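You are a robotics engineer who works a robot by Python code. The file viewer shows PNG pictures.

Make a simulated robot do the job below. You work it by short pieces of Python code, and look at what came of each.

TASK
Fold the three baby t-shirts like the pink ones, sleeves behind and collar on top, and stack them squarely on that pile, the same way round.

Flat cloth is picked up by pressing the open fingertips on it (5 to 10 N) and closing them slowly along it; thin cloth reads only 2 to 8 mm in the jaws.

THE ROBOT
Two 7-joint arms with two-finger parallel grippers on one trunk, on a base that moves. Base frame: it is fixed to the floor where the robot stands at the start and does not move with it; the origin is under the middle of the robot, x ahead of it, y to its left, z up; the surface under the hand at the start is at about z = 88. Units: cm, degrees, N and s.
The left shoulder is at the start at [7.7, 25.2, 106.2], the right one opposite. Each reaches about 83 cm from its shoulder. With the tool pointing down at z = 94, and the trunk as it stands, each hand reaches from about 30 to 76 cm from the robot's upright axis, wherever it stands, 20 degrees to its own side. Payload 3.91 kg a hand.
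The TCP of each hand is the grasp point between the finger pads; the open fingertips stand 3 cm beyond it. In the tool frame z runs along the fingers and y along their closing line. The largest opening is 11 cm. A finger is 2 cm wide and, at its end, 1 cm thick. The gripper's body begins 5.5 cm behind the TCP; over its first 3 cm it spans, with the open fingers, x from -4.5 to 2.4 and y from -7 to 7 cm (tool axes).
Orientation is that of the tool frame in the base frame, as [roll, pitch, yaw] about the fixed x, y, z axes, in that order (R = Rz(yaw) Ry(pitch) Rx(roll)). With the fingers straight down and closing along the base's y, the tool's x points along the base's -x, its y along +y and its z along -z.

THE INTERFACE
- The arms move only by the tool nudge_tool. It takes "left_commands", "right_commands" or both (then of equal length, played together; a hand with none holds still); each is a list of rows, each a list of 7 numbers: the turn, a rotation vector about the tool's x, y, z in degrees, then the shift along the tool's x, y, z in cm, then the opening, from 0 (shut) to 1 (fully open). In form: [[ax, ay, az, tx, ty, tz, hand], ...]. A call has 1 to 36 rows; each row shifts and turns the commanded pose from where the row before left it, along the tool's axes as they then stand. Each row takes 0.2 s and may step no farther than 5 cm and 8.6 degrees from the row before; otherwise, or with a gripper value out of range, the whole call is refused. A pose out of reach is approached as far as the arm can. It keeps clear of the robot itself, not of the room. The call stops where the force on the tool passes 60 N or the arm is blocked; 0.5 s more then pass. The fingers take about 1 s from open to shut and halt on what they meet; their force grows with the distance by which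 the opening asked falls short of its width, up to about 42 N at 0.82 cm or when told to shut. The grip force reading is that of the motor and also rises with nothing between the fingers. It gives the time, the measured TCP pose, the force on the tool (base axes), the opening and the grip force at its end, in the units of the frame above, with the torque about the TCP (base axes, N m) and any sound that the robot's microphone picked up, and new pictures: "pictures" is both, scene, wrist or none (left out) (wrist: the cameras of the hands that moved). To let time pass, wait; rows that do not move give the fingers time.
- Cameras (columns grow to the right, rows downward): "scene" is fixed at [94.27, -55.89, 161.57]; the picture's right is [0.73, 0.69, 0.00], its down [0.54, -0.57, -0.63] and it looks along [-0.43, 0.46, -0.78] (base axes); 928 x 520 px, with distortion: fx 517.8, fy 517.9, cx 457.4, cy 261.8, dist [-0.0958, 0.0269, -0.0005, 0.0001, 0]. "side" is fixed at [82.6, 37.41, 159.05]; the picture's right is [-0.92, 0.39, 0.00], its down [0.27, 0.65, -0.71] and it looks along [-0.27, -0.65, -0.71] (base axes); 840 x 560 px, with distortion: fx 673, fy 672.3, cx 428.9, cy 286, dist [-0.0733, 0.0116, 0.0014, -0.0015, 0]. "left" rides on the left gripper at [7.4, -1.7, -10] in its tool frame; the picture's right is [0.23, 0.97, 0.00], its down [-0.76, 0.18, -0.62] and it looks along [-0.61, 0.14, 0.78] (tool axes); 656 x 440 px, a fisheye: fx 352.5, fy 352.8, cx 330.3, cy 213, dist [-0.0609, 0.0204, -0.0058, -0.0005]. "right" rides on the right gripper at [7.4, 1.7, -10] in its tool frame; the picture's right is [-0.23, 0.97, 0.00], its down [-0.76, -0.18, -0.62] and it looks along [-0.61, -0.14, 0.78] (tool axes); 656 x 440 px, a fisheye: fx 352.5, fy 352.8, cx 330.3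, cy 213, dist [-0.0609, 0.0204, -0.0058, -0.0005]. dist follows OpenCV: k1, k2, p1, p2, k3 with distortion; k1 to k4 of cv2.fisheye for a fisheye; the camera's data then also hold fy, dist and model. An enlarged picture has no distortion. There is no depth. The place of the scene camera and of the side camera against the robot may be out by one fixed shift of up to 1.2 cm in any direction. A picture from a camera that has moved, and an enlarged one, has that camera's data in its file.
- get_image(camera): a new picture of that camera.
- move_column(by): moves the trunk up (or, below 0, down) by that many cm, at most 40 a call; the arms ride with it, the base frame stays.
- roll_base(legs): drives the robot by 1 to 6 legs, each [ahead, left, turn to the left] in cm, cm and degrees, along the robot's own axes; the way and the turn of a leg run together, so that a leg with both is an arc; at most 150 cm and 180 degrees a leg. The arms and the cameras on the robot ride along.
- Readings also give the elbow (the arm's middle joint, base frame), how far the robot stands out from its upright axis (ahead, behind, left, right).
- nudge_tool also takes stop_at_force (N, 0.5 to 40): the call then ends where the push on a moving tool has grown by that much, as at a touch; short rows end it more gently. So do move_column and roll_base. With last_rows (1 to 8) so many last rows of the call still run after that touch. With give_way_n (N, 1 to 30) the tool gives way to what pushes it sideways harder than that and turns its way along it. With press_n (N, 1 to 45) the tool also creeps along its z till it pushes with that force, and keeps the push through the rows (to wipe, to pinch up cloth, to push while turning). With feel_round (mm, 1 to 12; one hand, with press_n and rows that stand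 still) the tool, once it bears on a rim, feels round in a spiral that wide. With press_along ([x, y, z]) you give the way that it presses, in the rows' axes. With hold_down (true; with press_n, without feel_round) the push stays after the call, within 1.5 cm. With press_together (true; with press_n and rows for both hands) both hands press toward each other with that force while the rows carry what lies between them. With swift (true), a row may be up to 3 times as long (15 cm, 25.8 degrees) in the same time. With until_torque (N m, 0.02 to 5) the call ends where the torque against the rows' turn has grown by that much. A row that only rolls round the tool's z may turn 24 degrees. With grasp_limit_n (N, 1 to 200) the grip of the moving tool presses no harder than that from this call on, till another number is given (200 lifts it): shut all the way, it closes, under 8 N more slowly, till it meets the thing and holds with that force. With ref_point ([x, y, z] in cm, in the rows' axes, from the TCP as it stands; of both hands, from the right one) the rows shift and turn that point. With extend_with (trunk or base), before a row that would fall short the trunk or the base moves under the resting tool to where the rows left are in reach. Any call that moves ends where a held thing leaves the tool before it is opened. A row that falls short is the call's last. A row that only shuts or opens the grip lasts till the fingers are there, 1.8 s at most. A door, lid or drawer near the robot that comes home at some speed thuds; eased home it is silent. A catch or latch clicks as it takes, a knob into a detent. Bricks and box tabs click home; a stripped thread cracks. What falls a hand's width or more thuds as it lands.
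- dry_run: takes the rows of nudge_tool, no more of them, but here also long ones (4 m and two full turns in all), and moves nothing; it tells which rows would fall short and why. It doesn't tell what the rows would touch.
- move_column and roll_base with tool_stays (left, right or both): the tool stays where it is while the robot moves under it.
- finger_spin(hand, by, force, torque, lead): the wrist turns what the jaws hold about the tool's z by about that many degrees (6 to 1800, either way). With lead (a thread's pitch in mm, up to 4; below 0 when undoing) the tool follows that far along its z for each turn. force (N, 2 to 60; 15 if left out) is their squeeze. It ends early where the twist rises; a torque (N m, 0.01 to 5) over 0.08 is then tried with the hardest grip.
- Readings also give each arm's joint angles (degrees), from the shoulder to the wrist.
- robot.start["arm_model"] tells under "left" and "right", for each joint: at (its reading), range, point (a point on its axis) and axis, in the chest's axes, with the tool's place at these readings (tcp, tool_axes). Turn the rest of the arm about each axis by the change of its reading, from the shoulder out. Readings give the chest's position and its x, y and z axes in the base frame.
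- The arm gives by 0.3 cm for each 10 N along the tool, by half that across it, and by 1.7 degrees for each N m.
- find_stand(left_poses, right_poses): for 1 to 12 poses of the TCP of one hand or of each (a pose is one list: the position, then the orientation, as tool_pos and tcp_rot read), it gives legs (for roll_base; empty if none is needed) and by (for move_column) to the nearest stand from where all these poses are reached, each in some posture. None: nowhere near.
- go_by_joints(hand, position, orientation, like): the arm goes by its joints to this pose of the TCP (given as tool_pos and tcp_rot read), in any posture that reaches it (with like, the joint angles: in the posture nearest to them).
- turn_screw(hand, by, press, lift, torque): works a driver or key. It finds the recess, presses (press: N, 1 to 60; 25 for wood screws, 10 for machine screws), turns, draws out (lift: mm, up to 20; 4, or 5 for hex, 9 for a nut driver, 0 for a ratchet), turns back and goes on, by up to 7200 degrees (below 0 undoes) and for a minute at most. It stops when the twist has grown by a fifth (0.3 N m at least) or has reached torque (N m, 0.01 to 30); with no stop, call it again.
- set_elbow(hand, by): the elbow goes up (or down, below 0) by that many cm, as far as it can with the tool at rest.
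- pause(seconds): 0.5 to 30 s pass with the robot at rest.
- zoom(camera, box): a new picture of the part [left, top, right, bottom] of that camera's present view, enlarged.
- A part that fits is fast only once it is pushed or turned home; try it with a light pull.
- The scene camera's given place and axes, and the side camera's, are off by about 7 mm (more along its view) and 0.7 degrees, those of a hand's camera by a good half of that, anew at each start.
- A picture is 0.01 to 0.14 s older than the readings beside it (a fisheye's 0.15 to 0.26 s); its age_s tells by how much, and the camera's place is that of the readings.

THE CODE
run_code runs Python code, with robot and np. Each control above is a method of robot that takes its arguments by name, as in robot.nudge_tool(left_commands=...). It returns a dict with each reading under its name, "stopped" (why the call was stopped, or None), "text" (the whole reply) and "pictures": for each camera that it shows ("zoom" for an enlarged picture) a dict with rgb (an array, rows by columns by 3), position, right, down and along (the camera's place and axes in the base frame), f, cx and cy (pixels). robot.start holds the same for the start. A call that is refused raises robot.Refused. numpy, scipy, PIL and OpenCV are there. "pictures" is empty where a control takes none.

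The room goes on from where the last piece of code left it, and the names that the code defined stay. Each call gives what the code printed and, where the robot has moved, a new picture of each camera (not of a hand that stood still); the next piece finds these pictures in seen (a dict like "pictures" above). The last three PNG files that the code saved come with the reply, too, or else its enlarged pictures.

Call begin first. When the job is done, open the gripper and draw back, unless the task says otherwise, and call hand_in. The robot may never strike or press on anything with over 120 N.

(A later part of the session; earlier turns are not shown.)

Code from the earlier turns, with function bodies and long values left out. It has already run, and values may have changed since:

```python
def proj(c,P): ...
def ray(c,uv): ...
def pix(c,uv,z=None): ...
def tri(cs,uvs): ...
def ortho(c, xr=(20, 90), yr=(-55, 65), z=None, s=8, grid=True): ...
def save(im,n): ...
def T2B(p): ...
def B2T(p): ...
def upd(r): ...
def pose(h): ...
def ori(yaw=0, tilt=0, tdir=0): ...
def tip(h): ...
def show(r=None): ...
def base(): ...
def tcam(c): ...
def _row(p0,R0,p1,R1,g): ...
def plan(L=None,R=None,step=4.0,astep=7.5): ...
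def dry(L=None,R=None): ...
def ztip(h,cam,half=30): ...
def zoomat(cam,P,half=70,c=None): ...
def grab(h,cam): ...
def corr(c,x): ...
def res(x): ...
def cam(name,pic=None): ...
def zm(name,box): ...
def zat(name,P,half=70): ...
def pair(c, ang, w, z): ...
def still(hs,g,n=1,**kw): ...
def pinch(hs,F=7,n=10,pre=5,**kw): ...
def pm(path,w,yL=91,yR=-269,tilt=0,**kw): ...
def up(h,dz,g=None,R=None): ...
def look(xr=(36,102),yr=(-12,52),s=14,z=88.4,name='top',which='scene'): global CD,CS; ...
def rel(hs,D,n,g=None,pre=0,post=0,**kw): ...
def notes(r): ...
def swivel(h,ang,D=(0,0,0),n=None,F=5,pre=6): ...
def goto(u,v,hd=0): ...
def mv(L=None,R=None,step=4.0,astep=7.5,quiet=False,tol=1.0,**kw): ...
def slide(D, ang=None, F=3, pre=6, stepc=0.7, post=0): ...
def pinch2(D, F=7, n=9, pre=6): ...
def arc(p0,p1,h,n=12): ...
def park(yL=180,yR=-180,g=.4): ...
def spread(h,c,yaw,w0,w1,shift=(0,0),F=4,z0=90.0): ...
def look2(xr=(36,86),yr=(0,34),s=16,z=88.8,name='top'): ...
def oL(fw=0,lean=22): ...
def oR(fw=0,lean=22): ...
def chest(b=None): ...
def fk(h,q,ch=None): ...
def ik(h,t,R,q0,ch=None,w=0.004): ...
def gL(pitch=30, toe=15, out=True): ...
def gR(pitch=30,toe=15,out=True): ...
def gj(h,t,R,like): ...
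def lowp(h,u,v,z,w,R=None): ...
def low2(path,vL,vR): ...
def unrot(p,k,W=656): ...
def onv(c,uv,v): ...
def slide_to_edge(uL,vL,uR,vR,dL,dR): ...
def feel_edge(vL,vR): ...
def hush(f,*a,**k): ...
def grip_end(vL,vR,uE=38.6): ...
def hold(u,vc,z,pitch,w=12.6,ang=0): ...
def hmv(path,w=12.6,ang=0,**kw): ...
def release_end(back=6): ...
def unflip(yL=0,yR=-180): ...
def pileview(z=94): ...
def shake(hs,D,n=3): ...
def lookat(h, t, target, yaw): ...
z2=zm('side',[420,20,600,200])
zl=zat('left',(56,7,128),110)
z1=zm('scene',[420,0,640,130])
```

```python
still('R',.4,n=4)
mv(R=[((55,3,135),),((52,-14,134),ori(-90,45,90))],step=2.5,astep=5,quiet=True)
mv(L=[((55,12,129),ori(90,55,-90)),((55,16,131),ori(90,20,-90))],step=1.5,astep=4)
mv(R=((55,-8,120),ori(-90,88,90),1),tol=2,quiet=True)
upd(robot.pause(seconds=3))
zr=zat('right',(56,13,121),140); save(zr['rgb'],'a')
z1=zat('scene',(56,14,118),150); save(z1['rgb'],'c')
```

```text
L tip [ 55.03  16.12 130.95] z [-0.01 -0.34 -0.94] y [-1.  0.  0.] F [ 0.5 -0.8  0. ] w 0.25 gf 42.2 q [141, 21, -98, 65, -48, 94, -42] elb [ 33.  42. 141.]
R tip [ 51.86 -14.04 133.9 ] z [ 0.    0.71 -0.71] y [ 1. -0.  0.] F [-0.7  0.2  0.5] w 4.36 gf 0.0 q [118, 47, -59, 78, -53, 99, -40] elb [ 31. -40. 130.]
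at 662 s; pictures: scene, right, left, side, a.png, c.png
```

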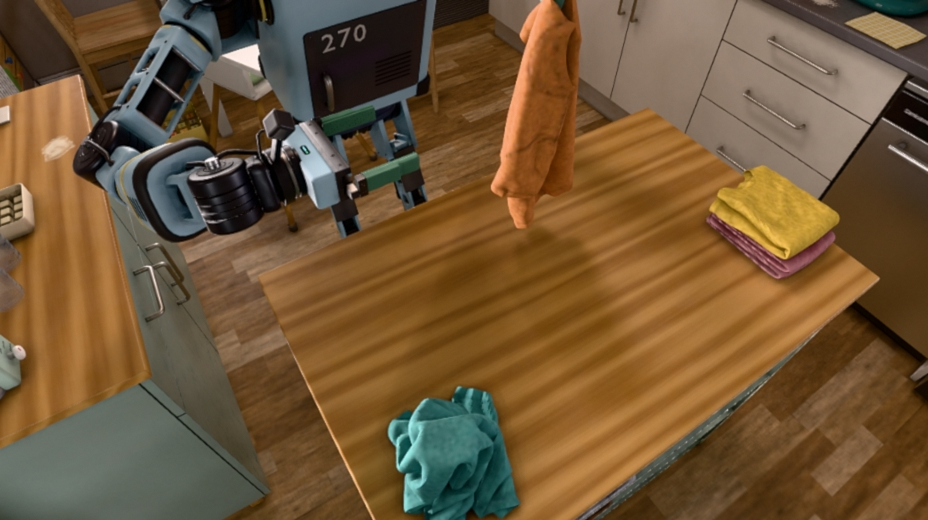

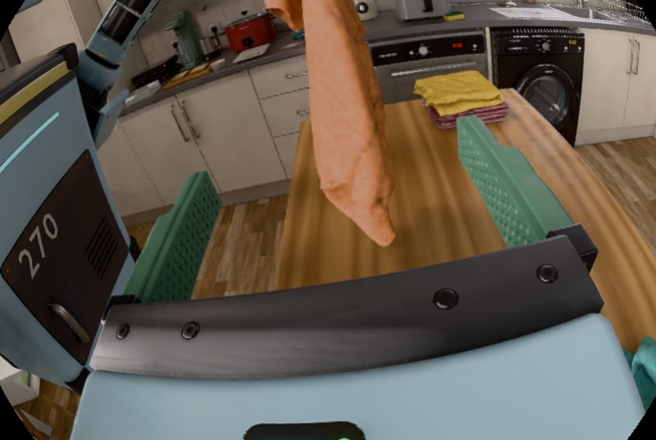

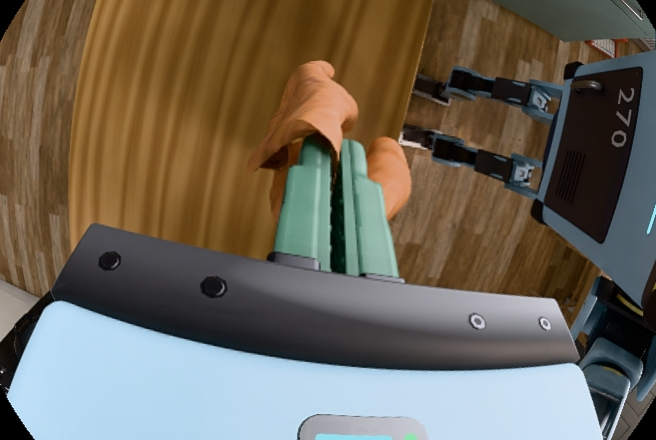

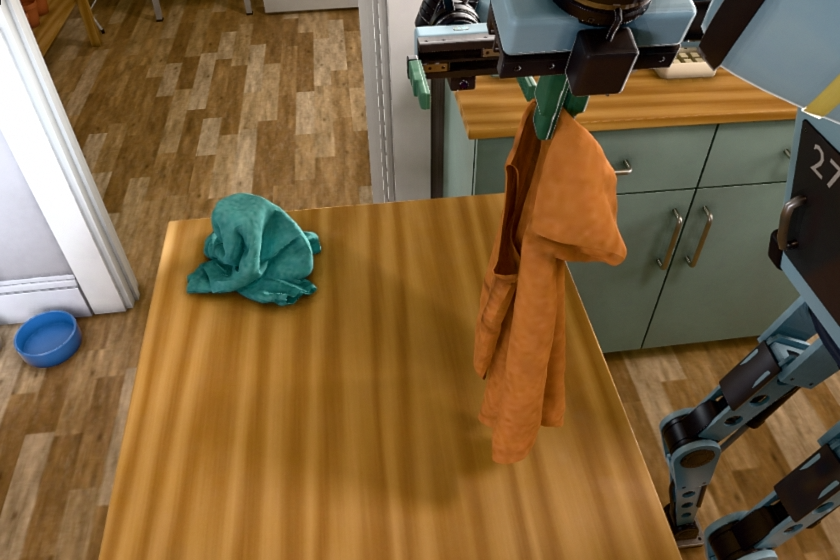

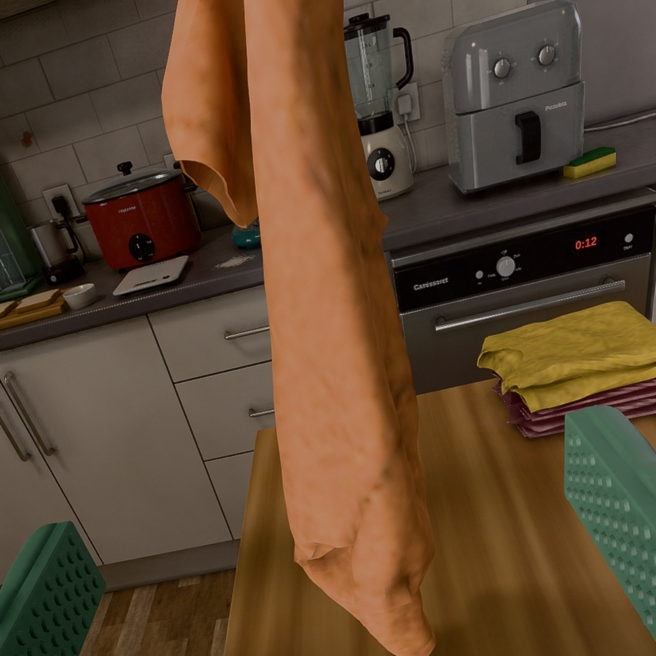

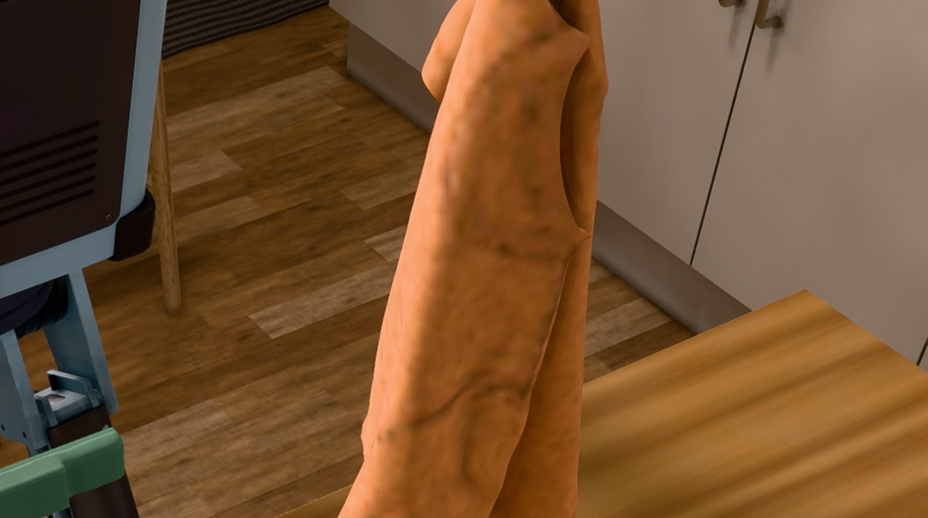

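```python
mv(R=((54,-14,120),),quiet=True)
P=[((53,14,131),ori(45,20,-80)),((51,12,131),ori(0,20,-70)),((49,11,131),ori(-48,20,-60))]
dry(L=P); mv(L=P,step=1.5,astep=4,tol=2)
mv(R=((60,-12,120),ori(-65,88,115),1),tol=2)
upd(robot.pause(seconds=3))
zr=zat('right',(51,8,116),140); save(zr['rgb'],'a')
z1=zat('scene',(50,9,116),150); save(z1['rgb'],'c')
z2=zat('side',(50,9,116),200); save(z2['rgb'],'b')
```

```text
every row is in reach
L tip [ 48.98  10.99 130.85] z [ 0.17 -0.3  -0.94] y [ 0.75  0.65 -0.07] F [ 0.5 -1.   0.1] w 0.25 gf 42.2 q [133, 23, -78, 87, -67, 93, -157] elb [ 34.  43. 138.]
R tip [ 54.1  -14.06 120.  ] z [-0.    1.   -0.04] y [ 1. -0. -0.] F [ 0.2 -0.8 -0.1] w 10.98 gf 0.1 q [72, 56, -44, 87, -28, 70, -73] elb [ 25. -44. 113.]
L tip [ 49.    11.01 130.87] z [ 0.17 -0.3  -0.94] y [ 0.75  0.65 -0.08] F [-0.4  0.1 -1. ] w 0.25 gf 42.5 q [135, 23, -77, 87, -67, 94, -157] elb [ 35.  43. 138.]
R tip [ 59.81 -11.93 120.07] z [-0.42  0.9  -0.04] y [ 0.91  0.42 -0.  ] F [ 0.1 -0.4 -0.3] w 10.98 gf 0.0 q [98, 25, -58, 28, -29, 115, -84] elb [ 38. -29. 119.]
at 677 s; pictures: scene, right, left, side, a.png, c.png, b.png
```

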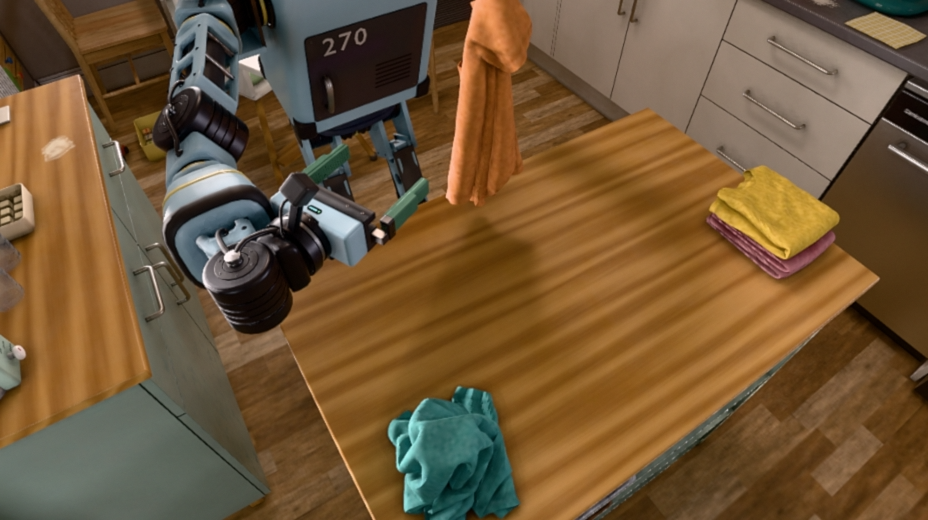

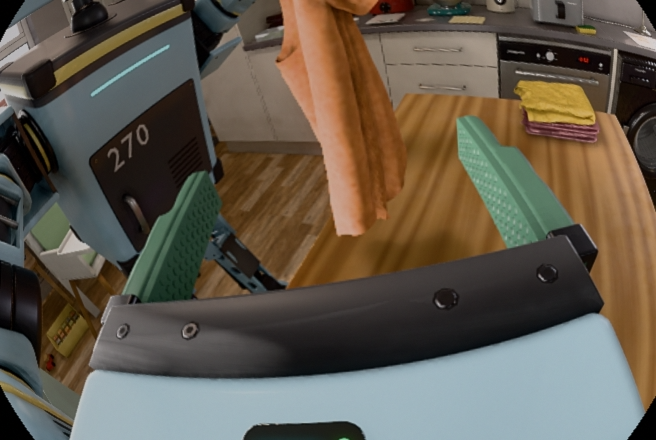

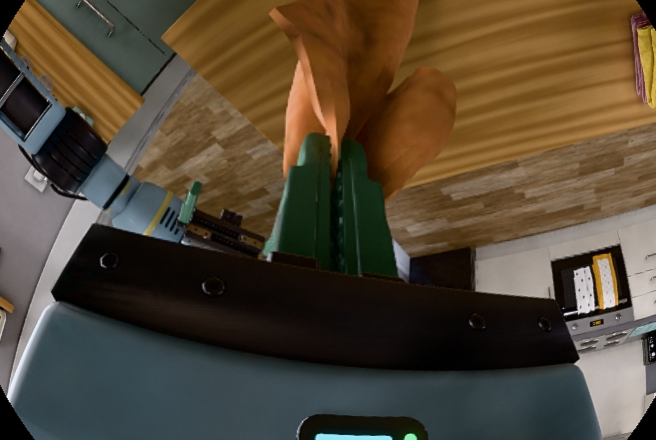

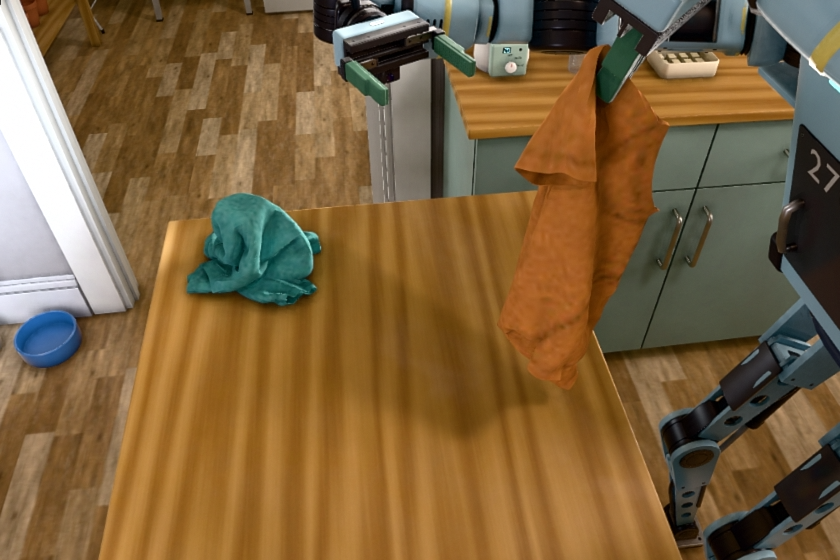

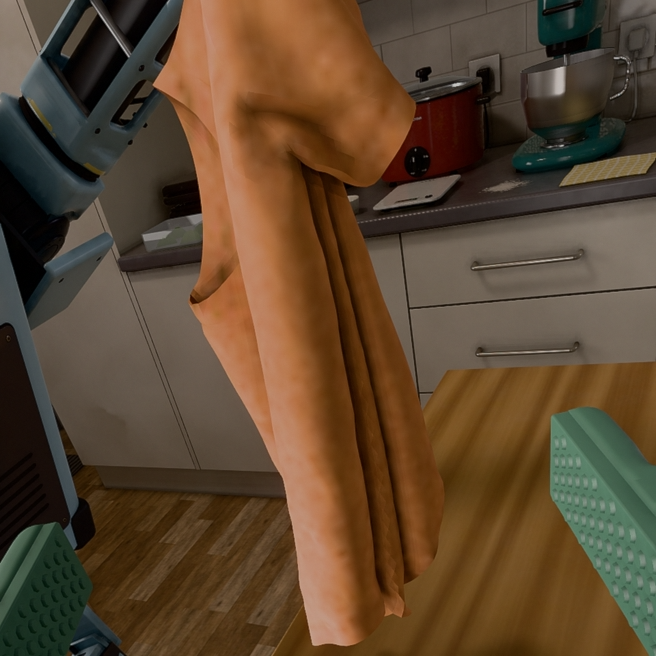

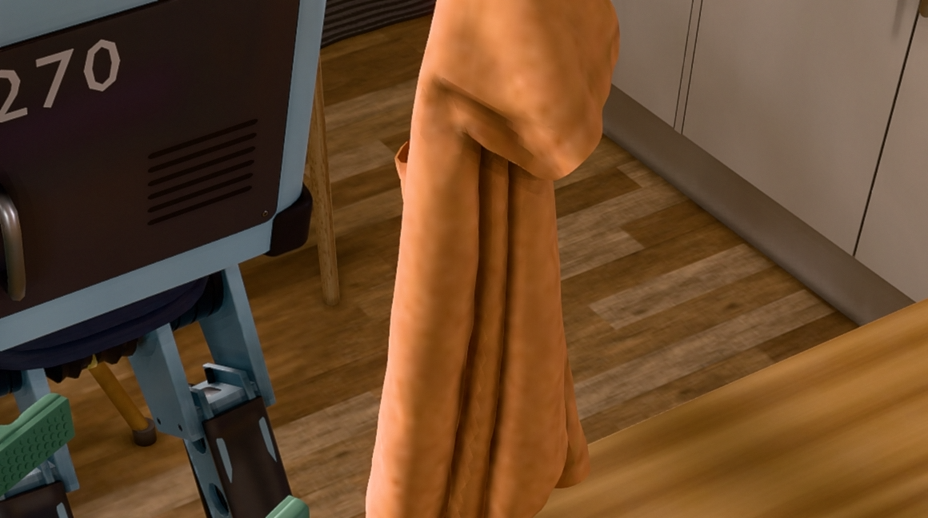

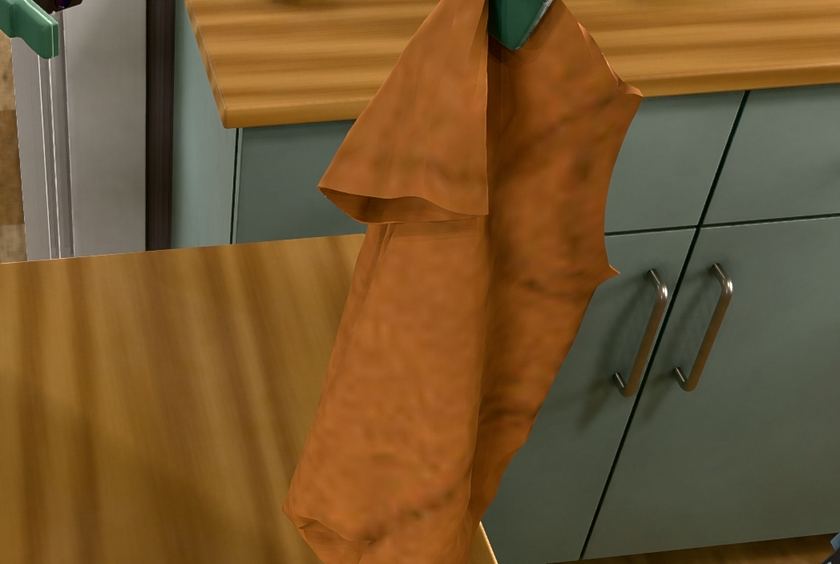

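```python
show()
for c in ['scene','side','right']:
    r=robot.get_image(camera=c)
    save(r['pictures'][c]['rgb'],c+'_now.png')
```

```text
L tip [ 49.    10.97 130.88] z [ 0.17 -0.3  -0.94] y [ 0.75  0.65 -0.08] F [ 0.3 -0.4 -0.9] w 0.25 gf 41.9 q [135, 23, -77, 87, -67, 94, -157] elb [ 35.  43. 138.]
R tip [ 59.76 -11.96 120.  ] z [-0.42  0.9  -0.04] y [ 0.91  0.42 -0.  ] F [0.4 0.7 0.1] w 10.98 gf 0.1 q [98, 25, -58, 28, -29, 115, -84] elb [ 39. -29. 119.]
at 677 s; pictures: scene_now.png.png, side_now.png.png, right_now.png.png
```

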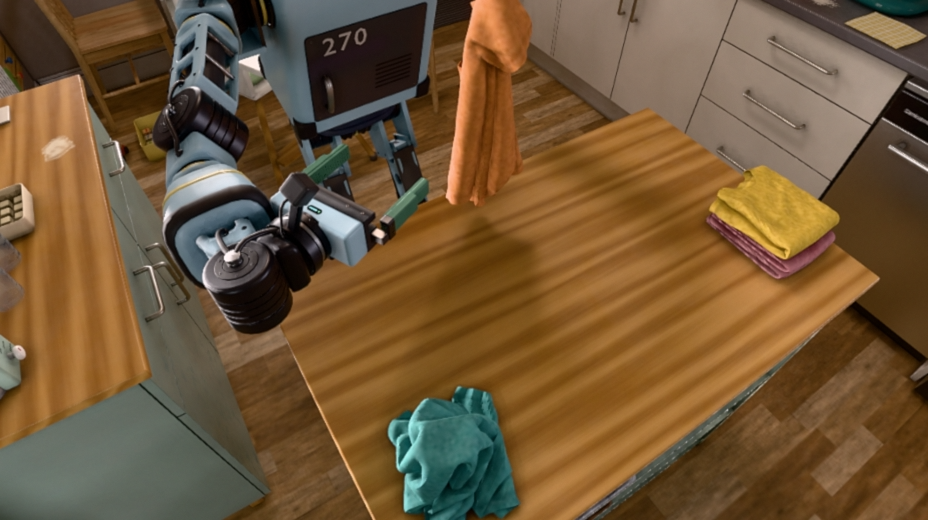

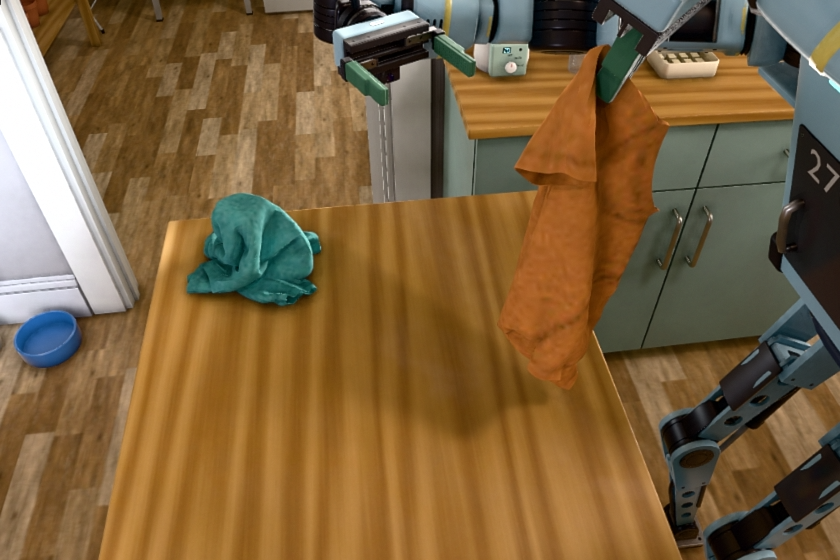

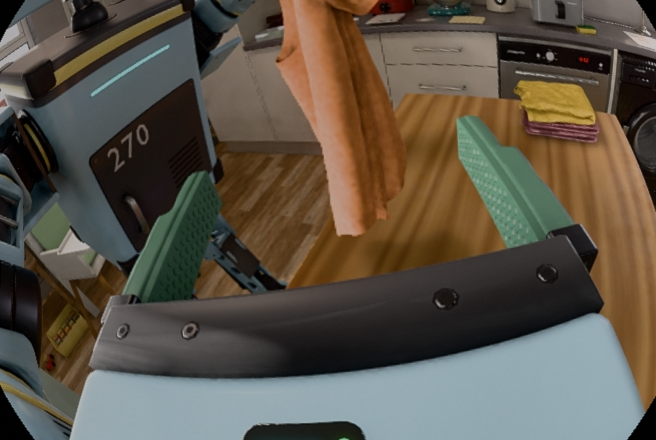

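```python
mv(R=[((58,-20,120),ori(-75,88,105))])
mv(L=[((52,13,131),ori(0,20,-45)),((55,15,131),ori(55,20,-60))],step=2,astep=4)
robot.pause(seconds=1.5)
a=zat('side',(55,10,118),170); save(a['rgb'],'a')
b=cam('right'); save(b['rgb'],'b')
c=zat('scene',(55,10,112),170); save(c['rgb'],'c')
```

```text
L tip [ 49.06  11.03 130.88] z [ 0.17 -0.3  -0.94] y [ 0.75  0.66 -0.07] F [ 0.1 -0.4 -0.6] w 0.25 gf 42.3 q [135, 23, -77, 87, -67, 94, -157] elb [ 35.  43. 138.]
R tip [ 58.12 -20.11 119.92] z [-0.26  0.96 -0.03] y [ 0.97  0.26 -0.  ] F [-0.4 -0.4  0.1] w 10.98 gf 0.1 q [91, 41, -53, 46, -26, 107, -80] elb [ 33. -38. 117.]
L tip [ 55.02  15.07 131.03] z [ 0.17 -0.29 -0.94] y [-0.79  0.53 -0.31] F [-0.6 -1.1 -0.7] w 0.25 gf 41.5 q [140, 24, -89, 76, -62, 91, -68] elb [ 33.  43. 139.]
R tip [ 58.12 -20.09 119.92] z [-0.26  0.96 -0.03] y [ 0.97  0.26 -0.  ] F [ 0.7 -0.6  0.8] w 10.98 gf 0.0 q [92, 42, -55, 46, -25, 106, -81] elb [ 34. -38. 117.]
at 687 s; pictures: scene, right, left, side, a.png, b.png, c.png
```

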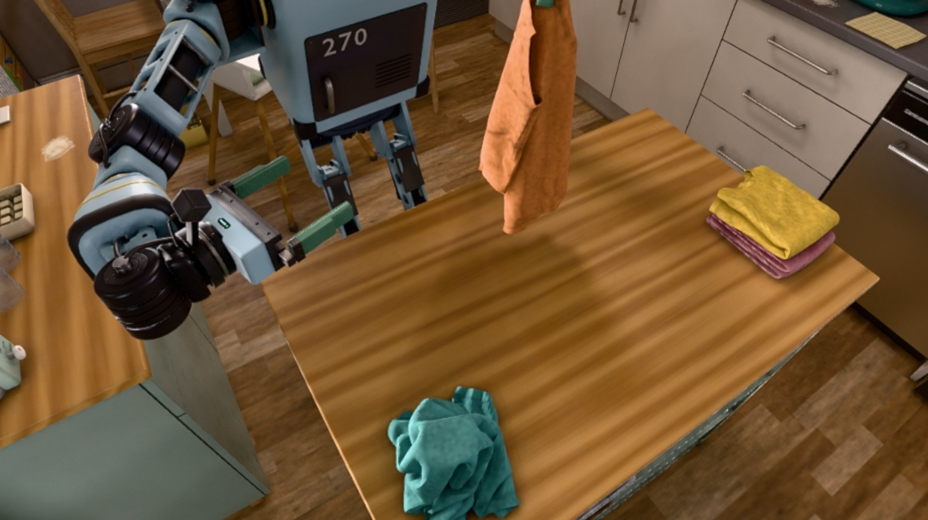

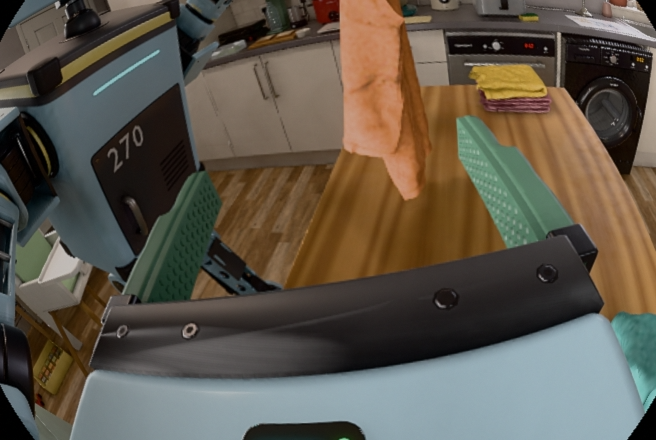

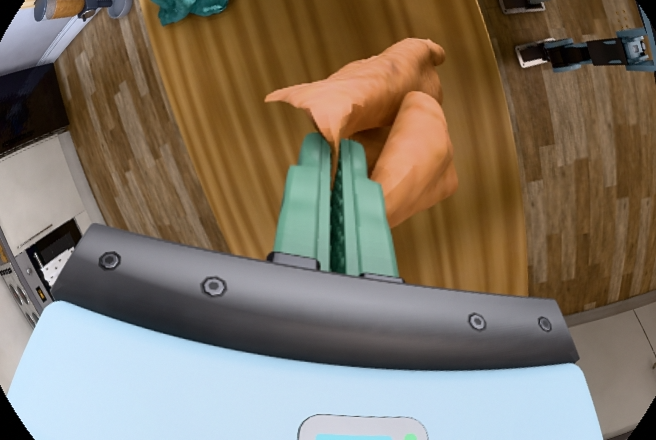

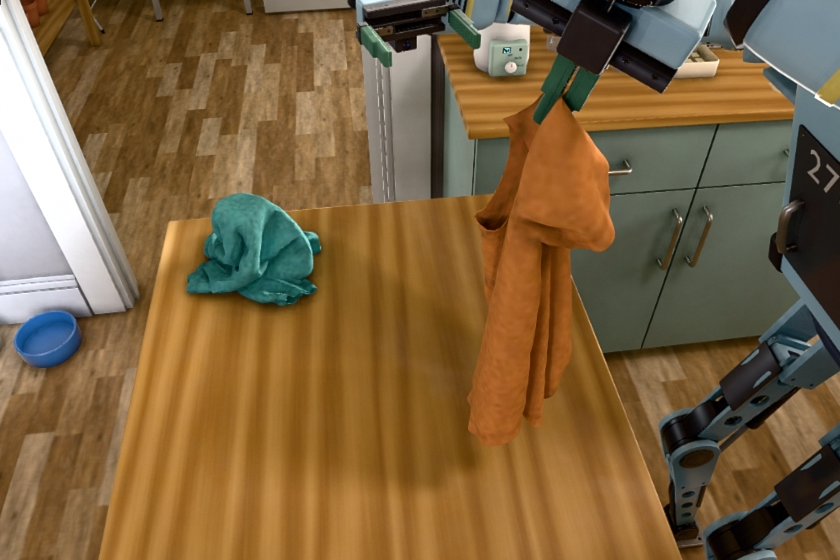

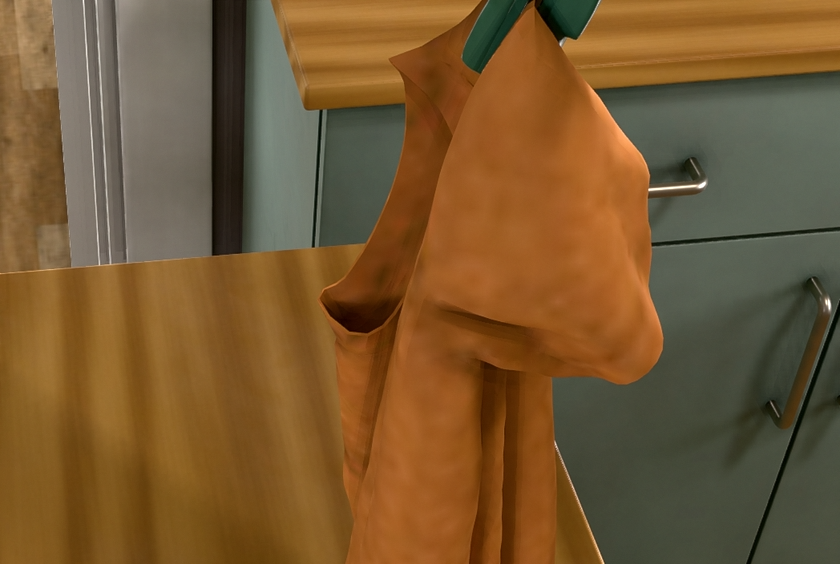

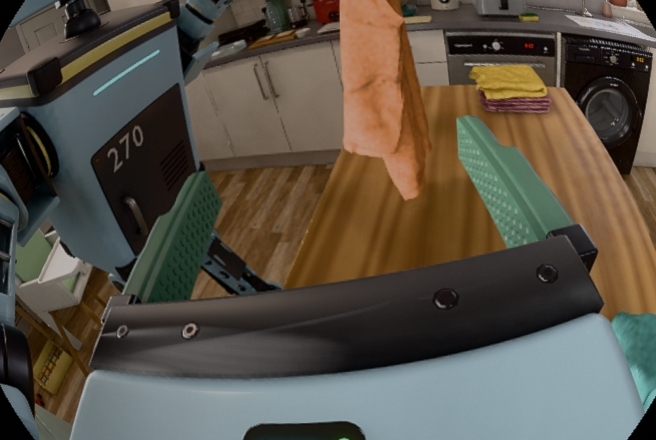

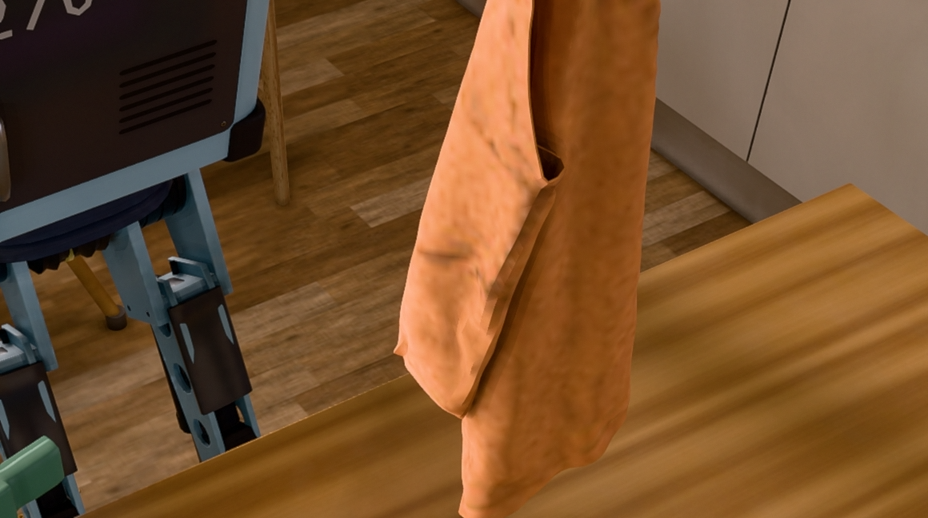

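```python
mv(L=[((56,15,131),ori(25,20,13))],step=2,astep=4)
mv(R=[((58,-16,124),ori(-80,80,100))])
robot.pause(seconds=1.5)
a=zat('side',(55,10,118),170); save(a['rgb'],'a')
c=zat('scene',(55,10,112),170); save(c['rgb'],'c')
```

```text
L tip [ 55.9  15.  131.1] z [ 0.33  0.08 -0.94] y [-0.41  0.91 -0.07] F [-0.1 -0.4  0.6] w 0.25 gf 41.8 q [145, 15, -95, 75, -75, 99, -96] elb [ 33.  38. 142.]
R tip [ 58.1  -20.11 119.93] z [-0.26  0.96 -0.03] y [ 0.97  0.26 -0.  ] F [-0.7 -0.5  0.2] w 10.98 gf 0.0 q [92, 42, -55, 46, -25, 106, -81] elb [ 34. -38. 117.]
L tip [ 55.93  15.01 131.05] z [ 0.33  0.08 -0.94] y [-0.41  0.91 -0.07] F [ 0.6  0.1 -0.3] w 0.25 gf 41.9 q [145, 15, -95, 75, -75, 99, -96] elb [ 33.  38. 142.]
R tip [ 58.04 -15.92 123.92] z [-0.17  0.97 -0.18] y [0.98 0.18 0.  ] F [-0.9 -0.2  0.4] w 10.98 gf 0.1 q [96, 46, -56, 61, -30, 93, -72] elb [ 32. -40. 119.]
at 692 s; pictures: scene, right, left, side, a.png, c.png
```

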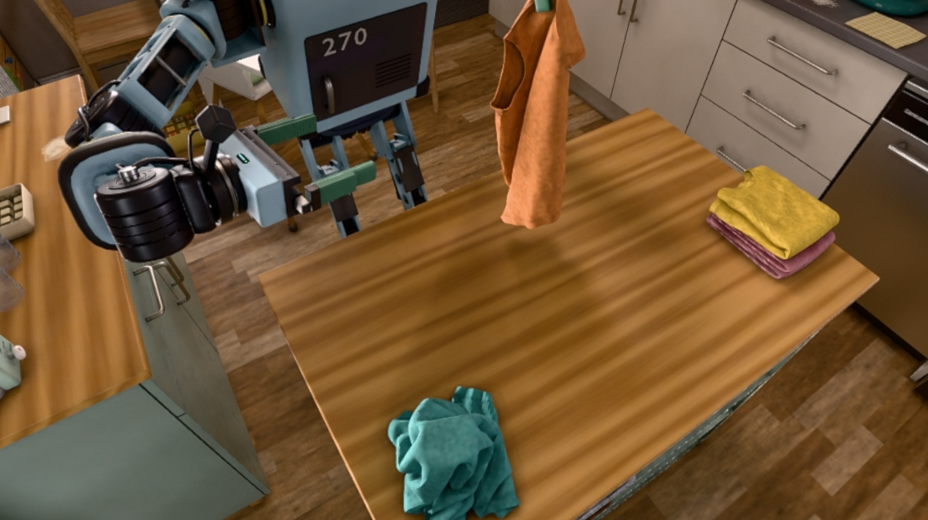

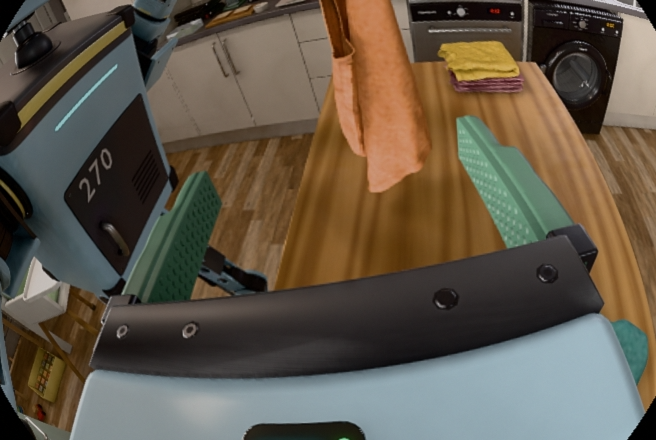

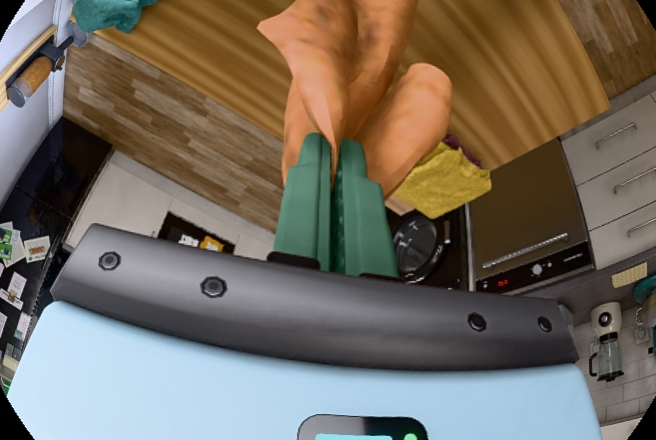

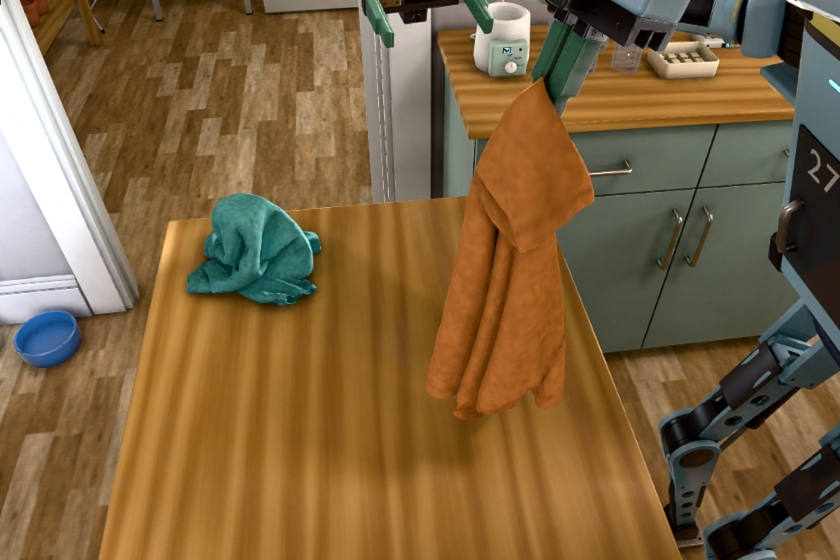

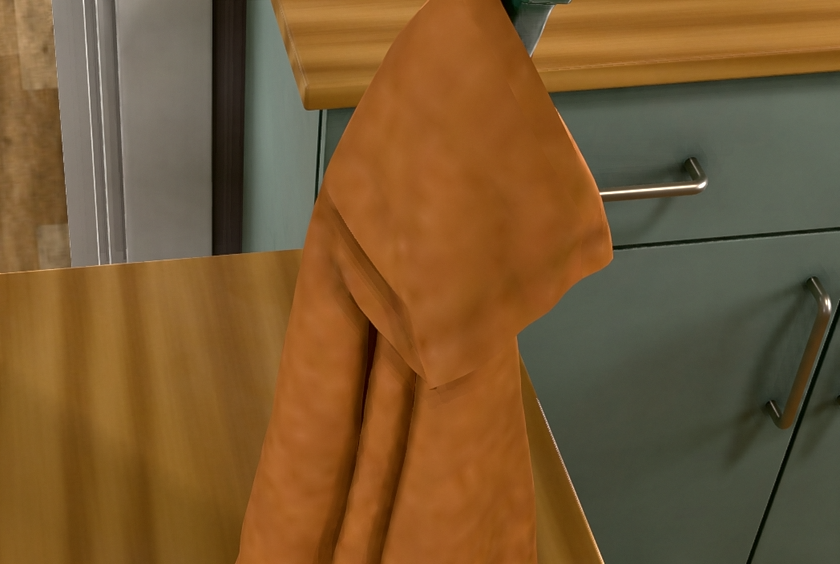

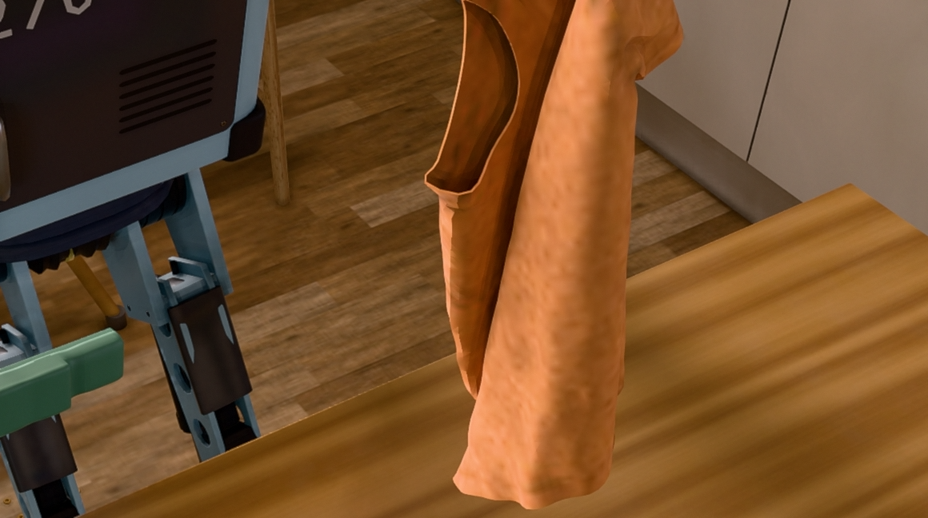

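```python
b=zm('right',[270,0,480,200]); save(b['rgb'],'b'); print(b['rgb'].shape)
cr=cam('right')
print(tri([c,cr],[(432,184),(337,58)]))
print(tri([c,cr],[(462,483),(370,190)]))
```

```text
(656, 656, 3)
(array([ 54.44178343,   7.92003816, 118.27331856]), [0.08535199337649058, 0.08535199337651678])
(array([53.96689981, 12.57875174, 92.09553283]), [0.42335065365401753, 0.4233506536540296])
at 692 s; pictures: b.png
```

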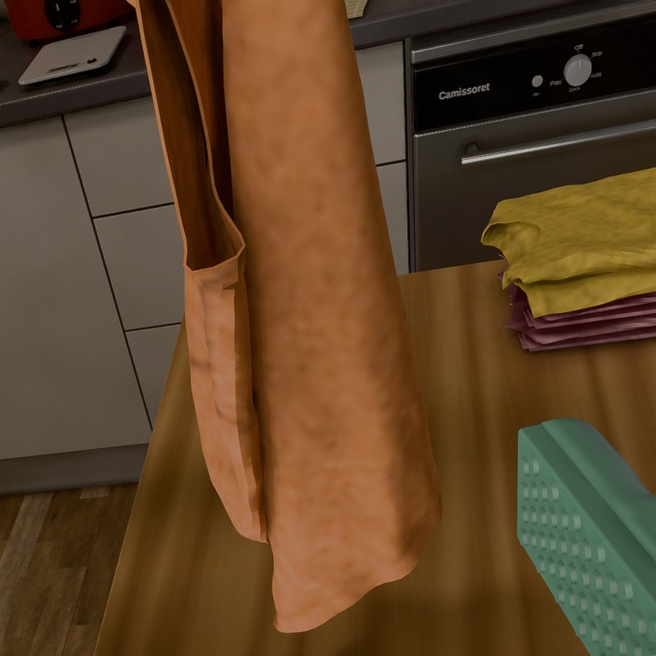

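```python
print(tri([c,b],[(426,180),(188,267)]))
print(tri([c,b],[(472,192),(243,250)]))
print(tri([c,b],[(475,398),(262,541)]))
print(tri([c,b],[(457,206),(232,287)]))
mv(R=[((55.5,-2,113.5),ori(-90,80,90),0.5)])
b=zm('right',[200,0,500,200]); save(b['rgb'],'b')
c=zat('scene',(55,6,113),100); save(c['rgb'],'c')
```

```text
(array([ 54.18839043,   7.69055768, 118.46313611]), [0.0836516880194003, 0.08365168801942359])
(array([ 56.1674659 ,   9.35132058, 118.12545131]), [0.001113633021521796, 0.0011136330214973214])
(array([53.9357619 , 12.91730493, 99.58369458]), [0.08017119229515826, 0.08017119229516009])
(array([ 55.50316926,   8.93033108, 116.93781419]), [0.05211688883619838, 0.05211688883621578])
L tip [ 55.89  15.   131.13] z [ 0.33  0.08 -0.94] y [-0.41  0.91 -0.07] F [ 0.3 -1.1 -0.7] w 0.25 gf 41.8 q [145, 15, -95, 74, -74, 99, -96] elb [ 33.  38. 142.]
R tip [ 55.58  -1.99 113.65] z [ 0.01  0.99 -0.17] y [ 1.   -0.01  0.  ] F [-0.6  0.4 -0.2] w 5.55 gf 0.0 q [80, 47, -60, 92, -37, 55, -70] elb [ 30. -40. 113.]
at 694 s; pictures: scene, right, side, b.png, c.png
```

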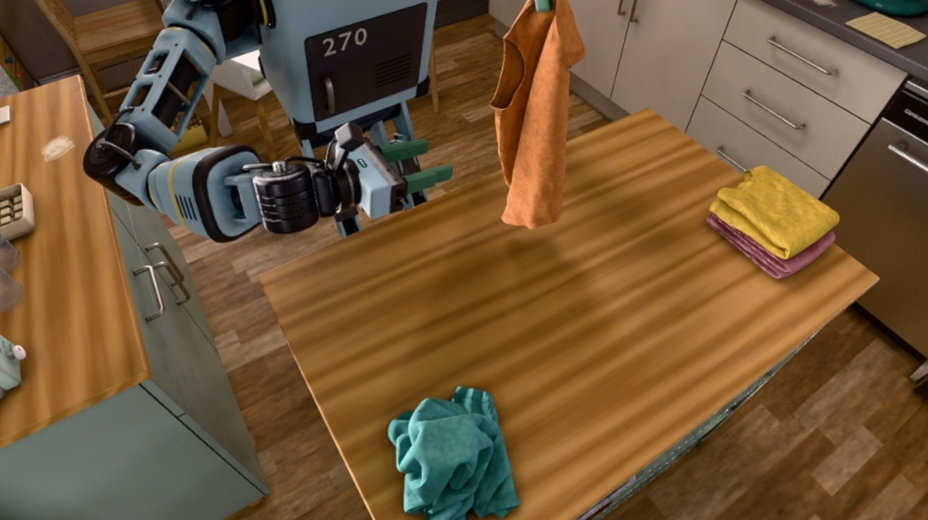

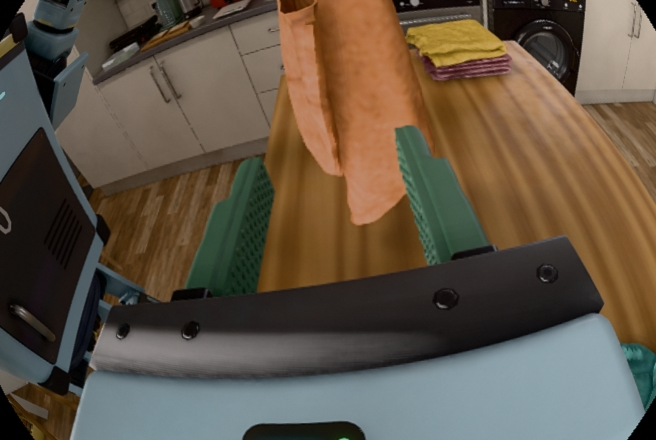

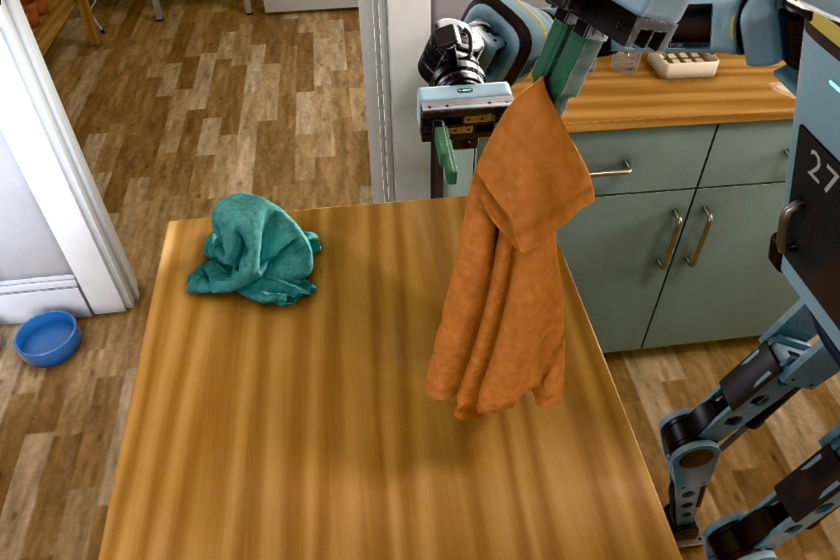

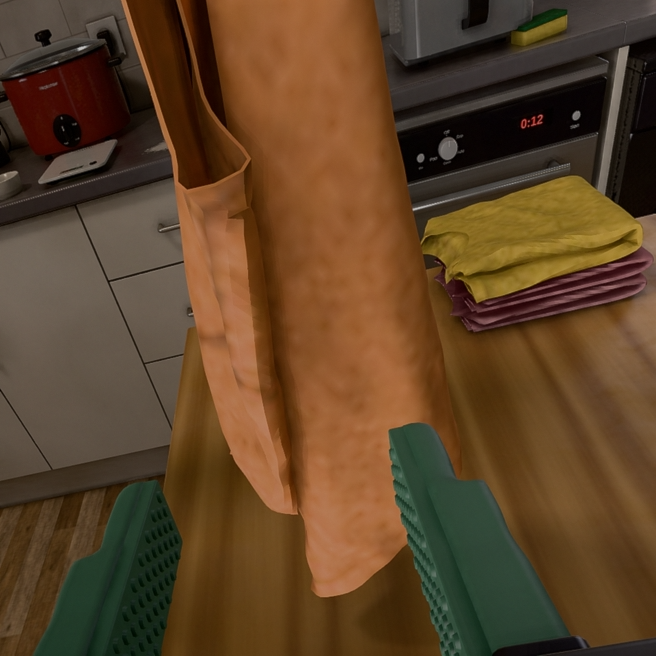

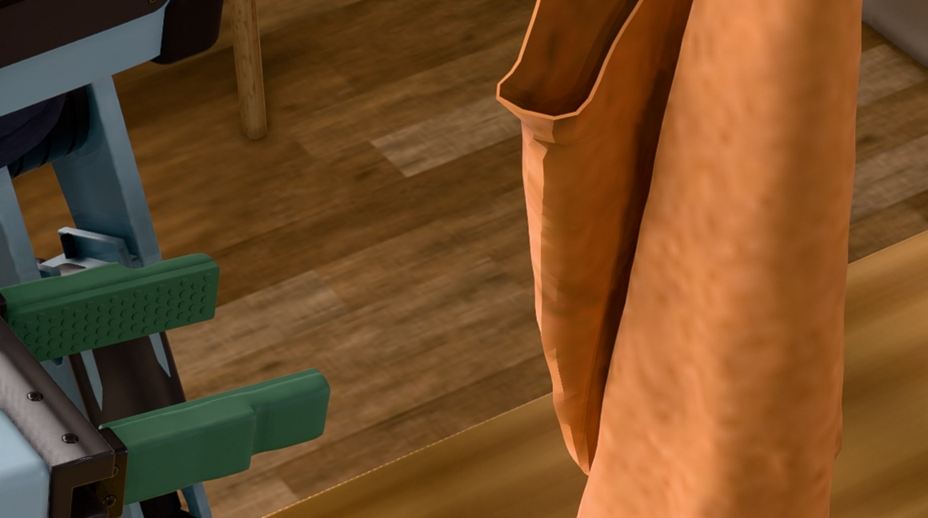

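```python
print(tri([c,b],[(553,118),(243,172)]), tri([c,b],[(497,96),(174,183)]))
for p in [(545,240),(546,270),(552,330)]:
    best=min(((tri([c,b],[p,(x,y)]),x,y) for y in range(220,480,2) for x in [np.interp(y,[220,300,400,500],[243,252,262,290])]),key=lambda t:t[0][1][0]); print(p,best)
mv(R=[((54.9,6,113.3),ori(-90,84,90),0.42),((54.8,11.6,112.8),ori(-90,84,90),0.42)],step=1.5)
b=zm('right',[200,0,500,200]); save(b['rgb'],'b')
c=zat('scene',(55,8,113),80); save(c['rgb'],'c')
```

```text
(array([ 55.80672312,   8.59527982, 118.01693665]), [0.09137551411903114, 0.09137551411899998]) (array([ 53.84738826,   7.75682791, 118.2573949 ]), [0.12155807972826269, 0.12155807972826034])
(545, 240) ((array([ 54.85768197,   9.36406214, 112.47149811]), [0.01264921969705363, 0.012649219697062132]), np.float64(255.2), 332)
(546, 270) ((array([ 54.62211507,   9.68973853, 110.94381557]), [0.005075793373863906, 0.005075793373876039]), np.float64(258.4), 364)
(552, 330) ((array([ 54.27064636,  10.44526211, 107.73702258]), [0.004498428731216446, 0.004498428731230093]), np.float64(267.6), 420)
L tip [ 55.91  15.04 131.08] z [ 0.33  0.08 -0.94] y [-0.41  0.91 -0.07] F [ 0.5 -0.8 -0.8] w 0.25 gf 41.8 q [145, 15, -95, 75, -75, 99, -96] elb [ 33.  38. 142.]
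R tip [ 55.03  11.71 112.99] z [-0.   1.  -0.1] y [ 1. -0. -0.] F [ 0.5 -0.1 -0.3] w 4.64 gf 0.1 q [81, 32, -66, 92, -43, 40, -66] elb [ 34. -33. 110.]
at 696 s; pictures: scene, right, side, b.png, c.png
```

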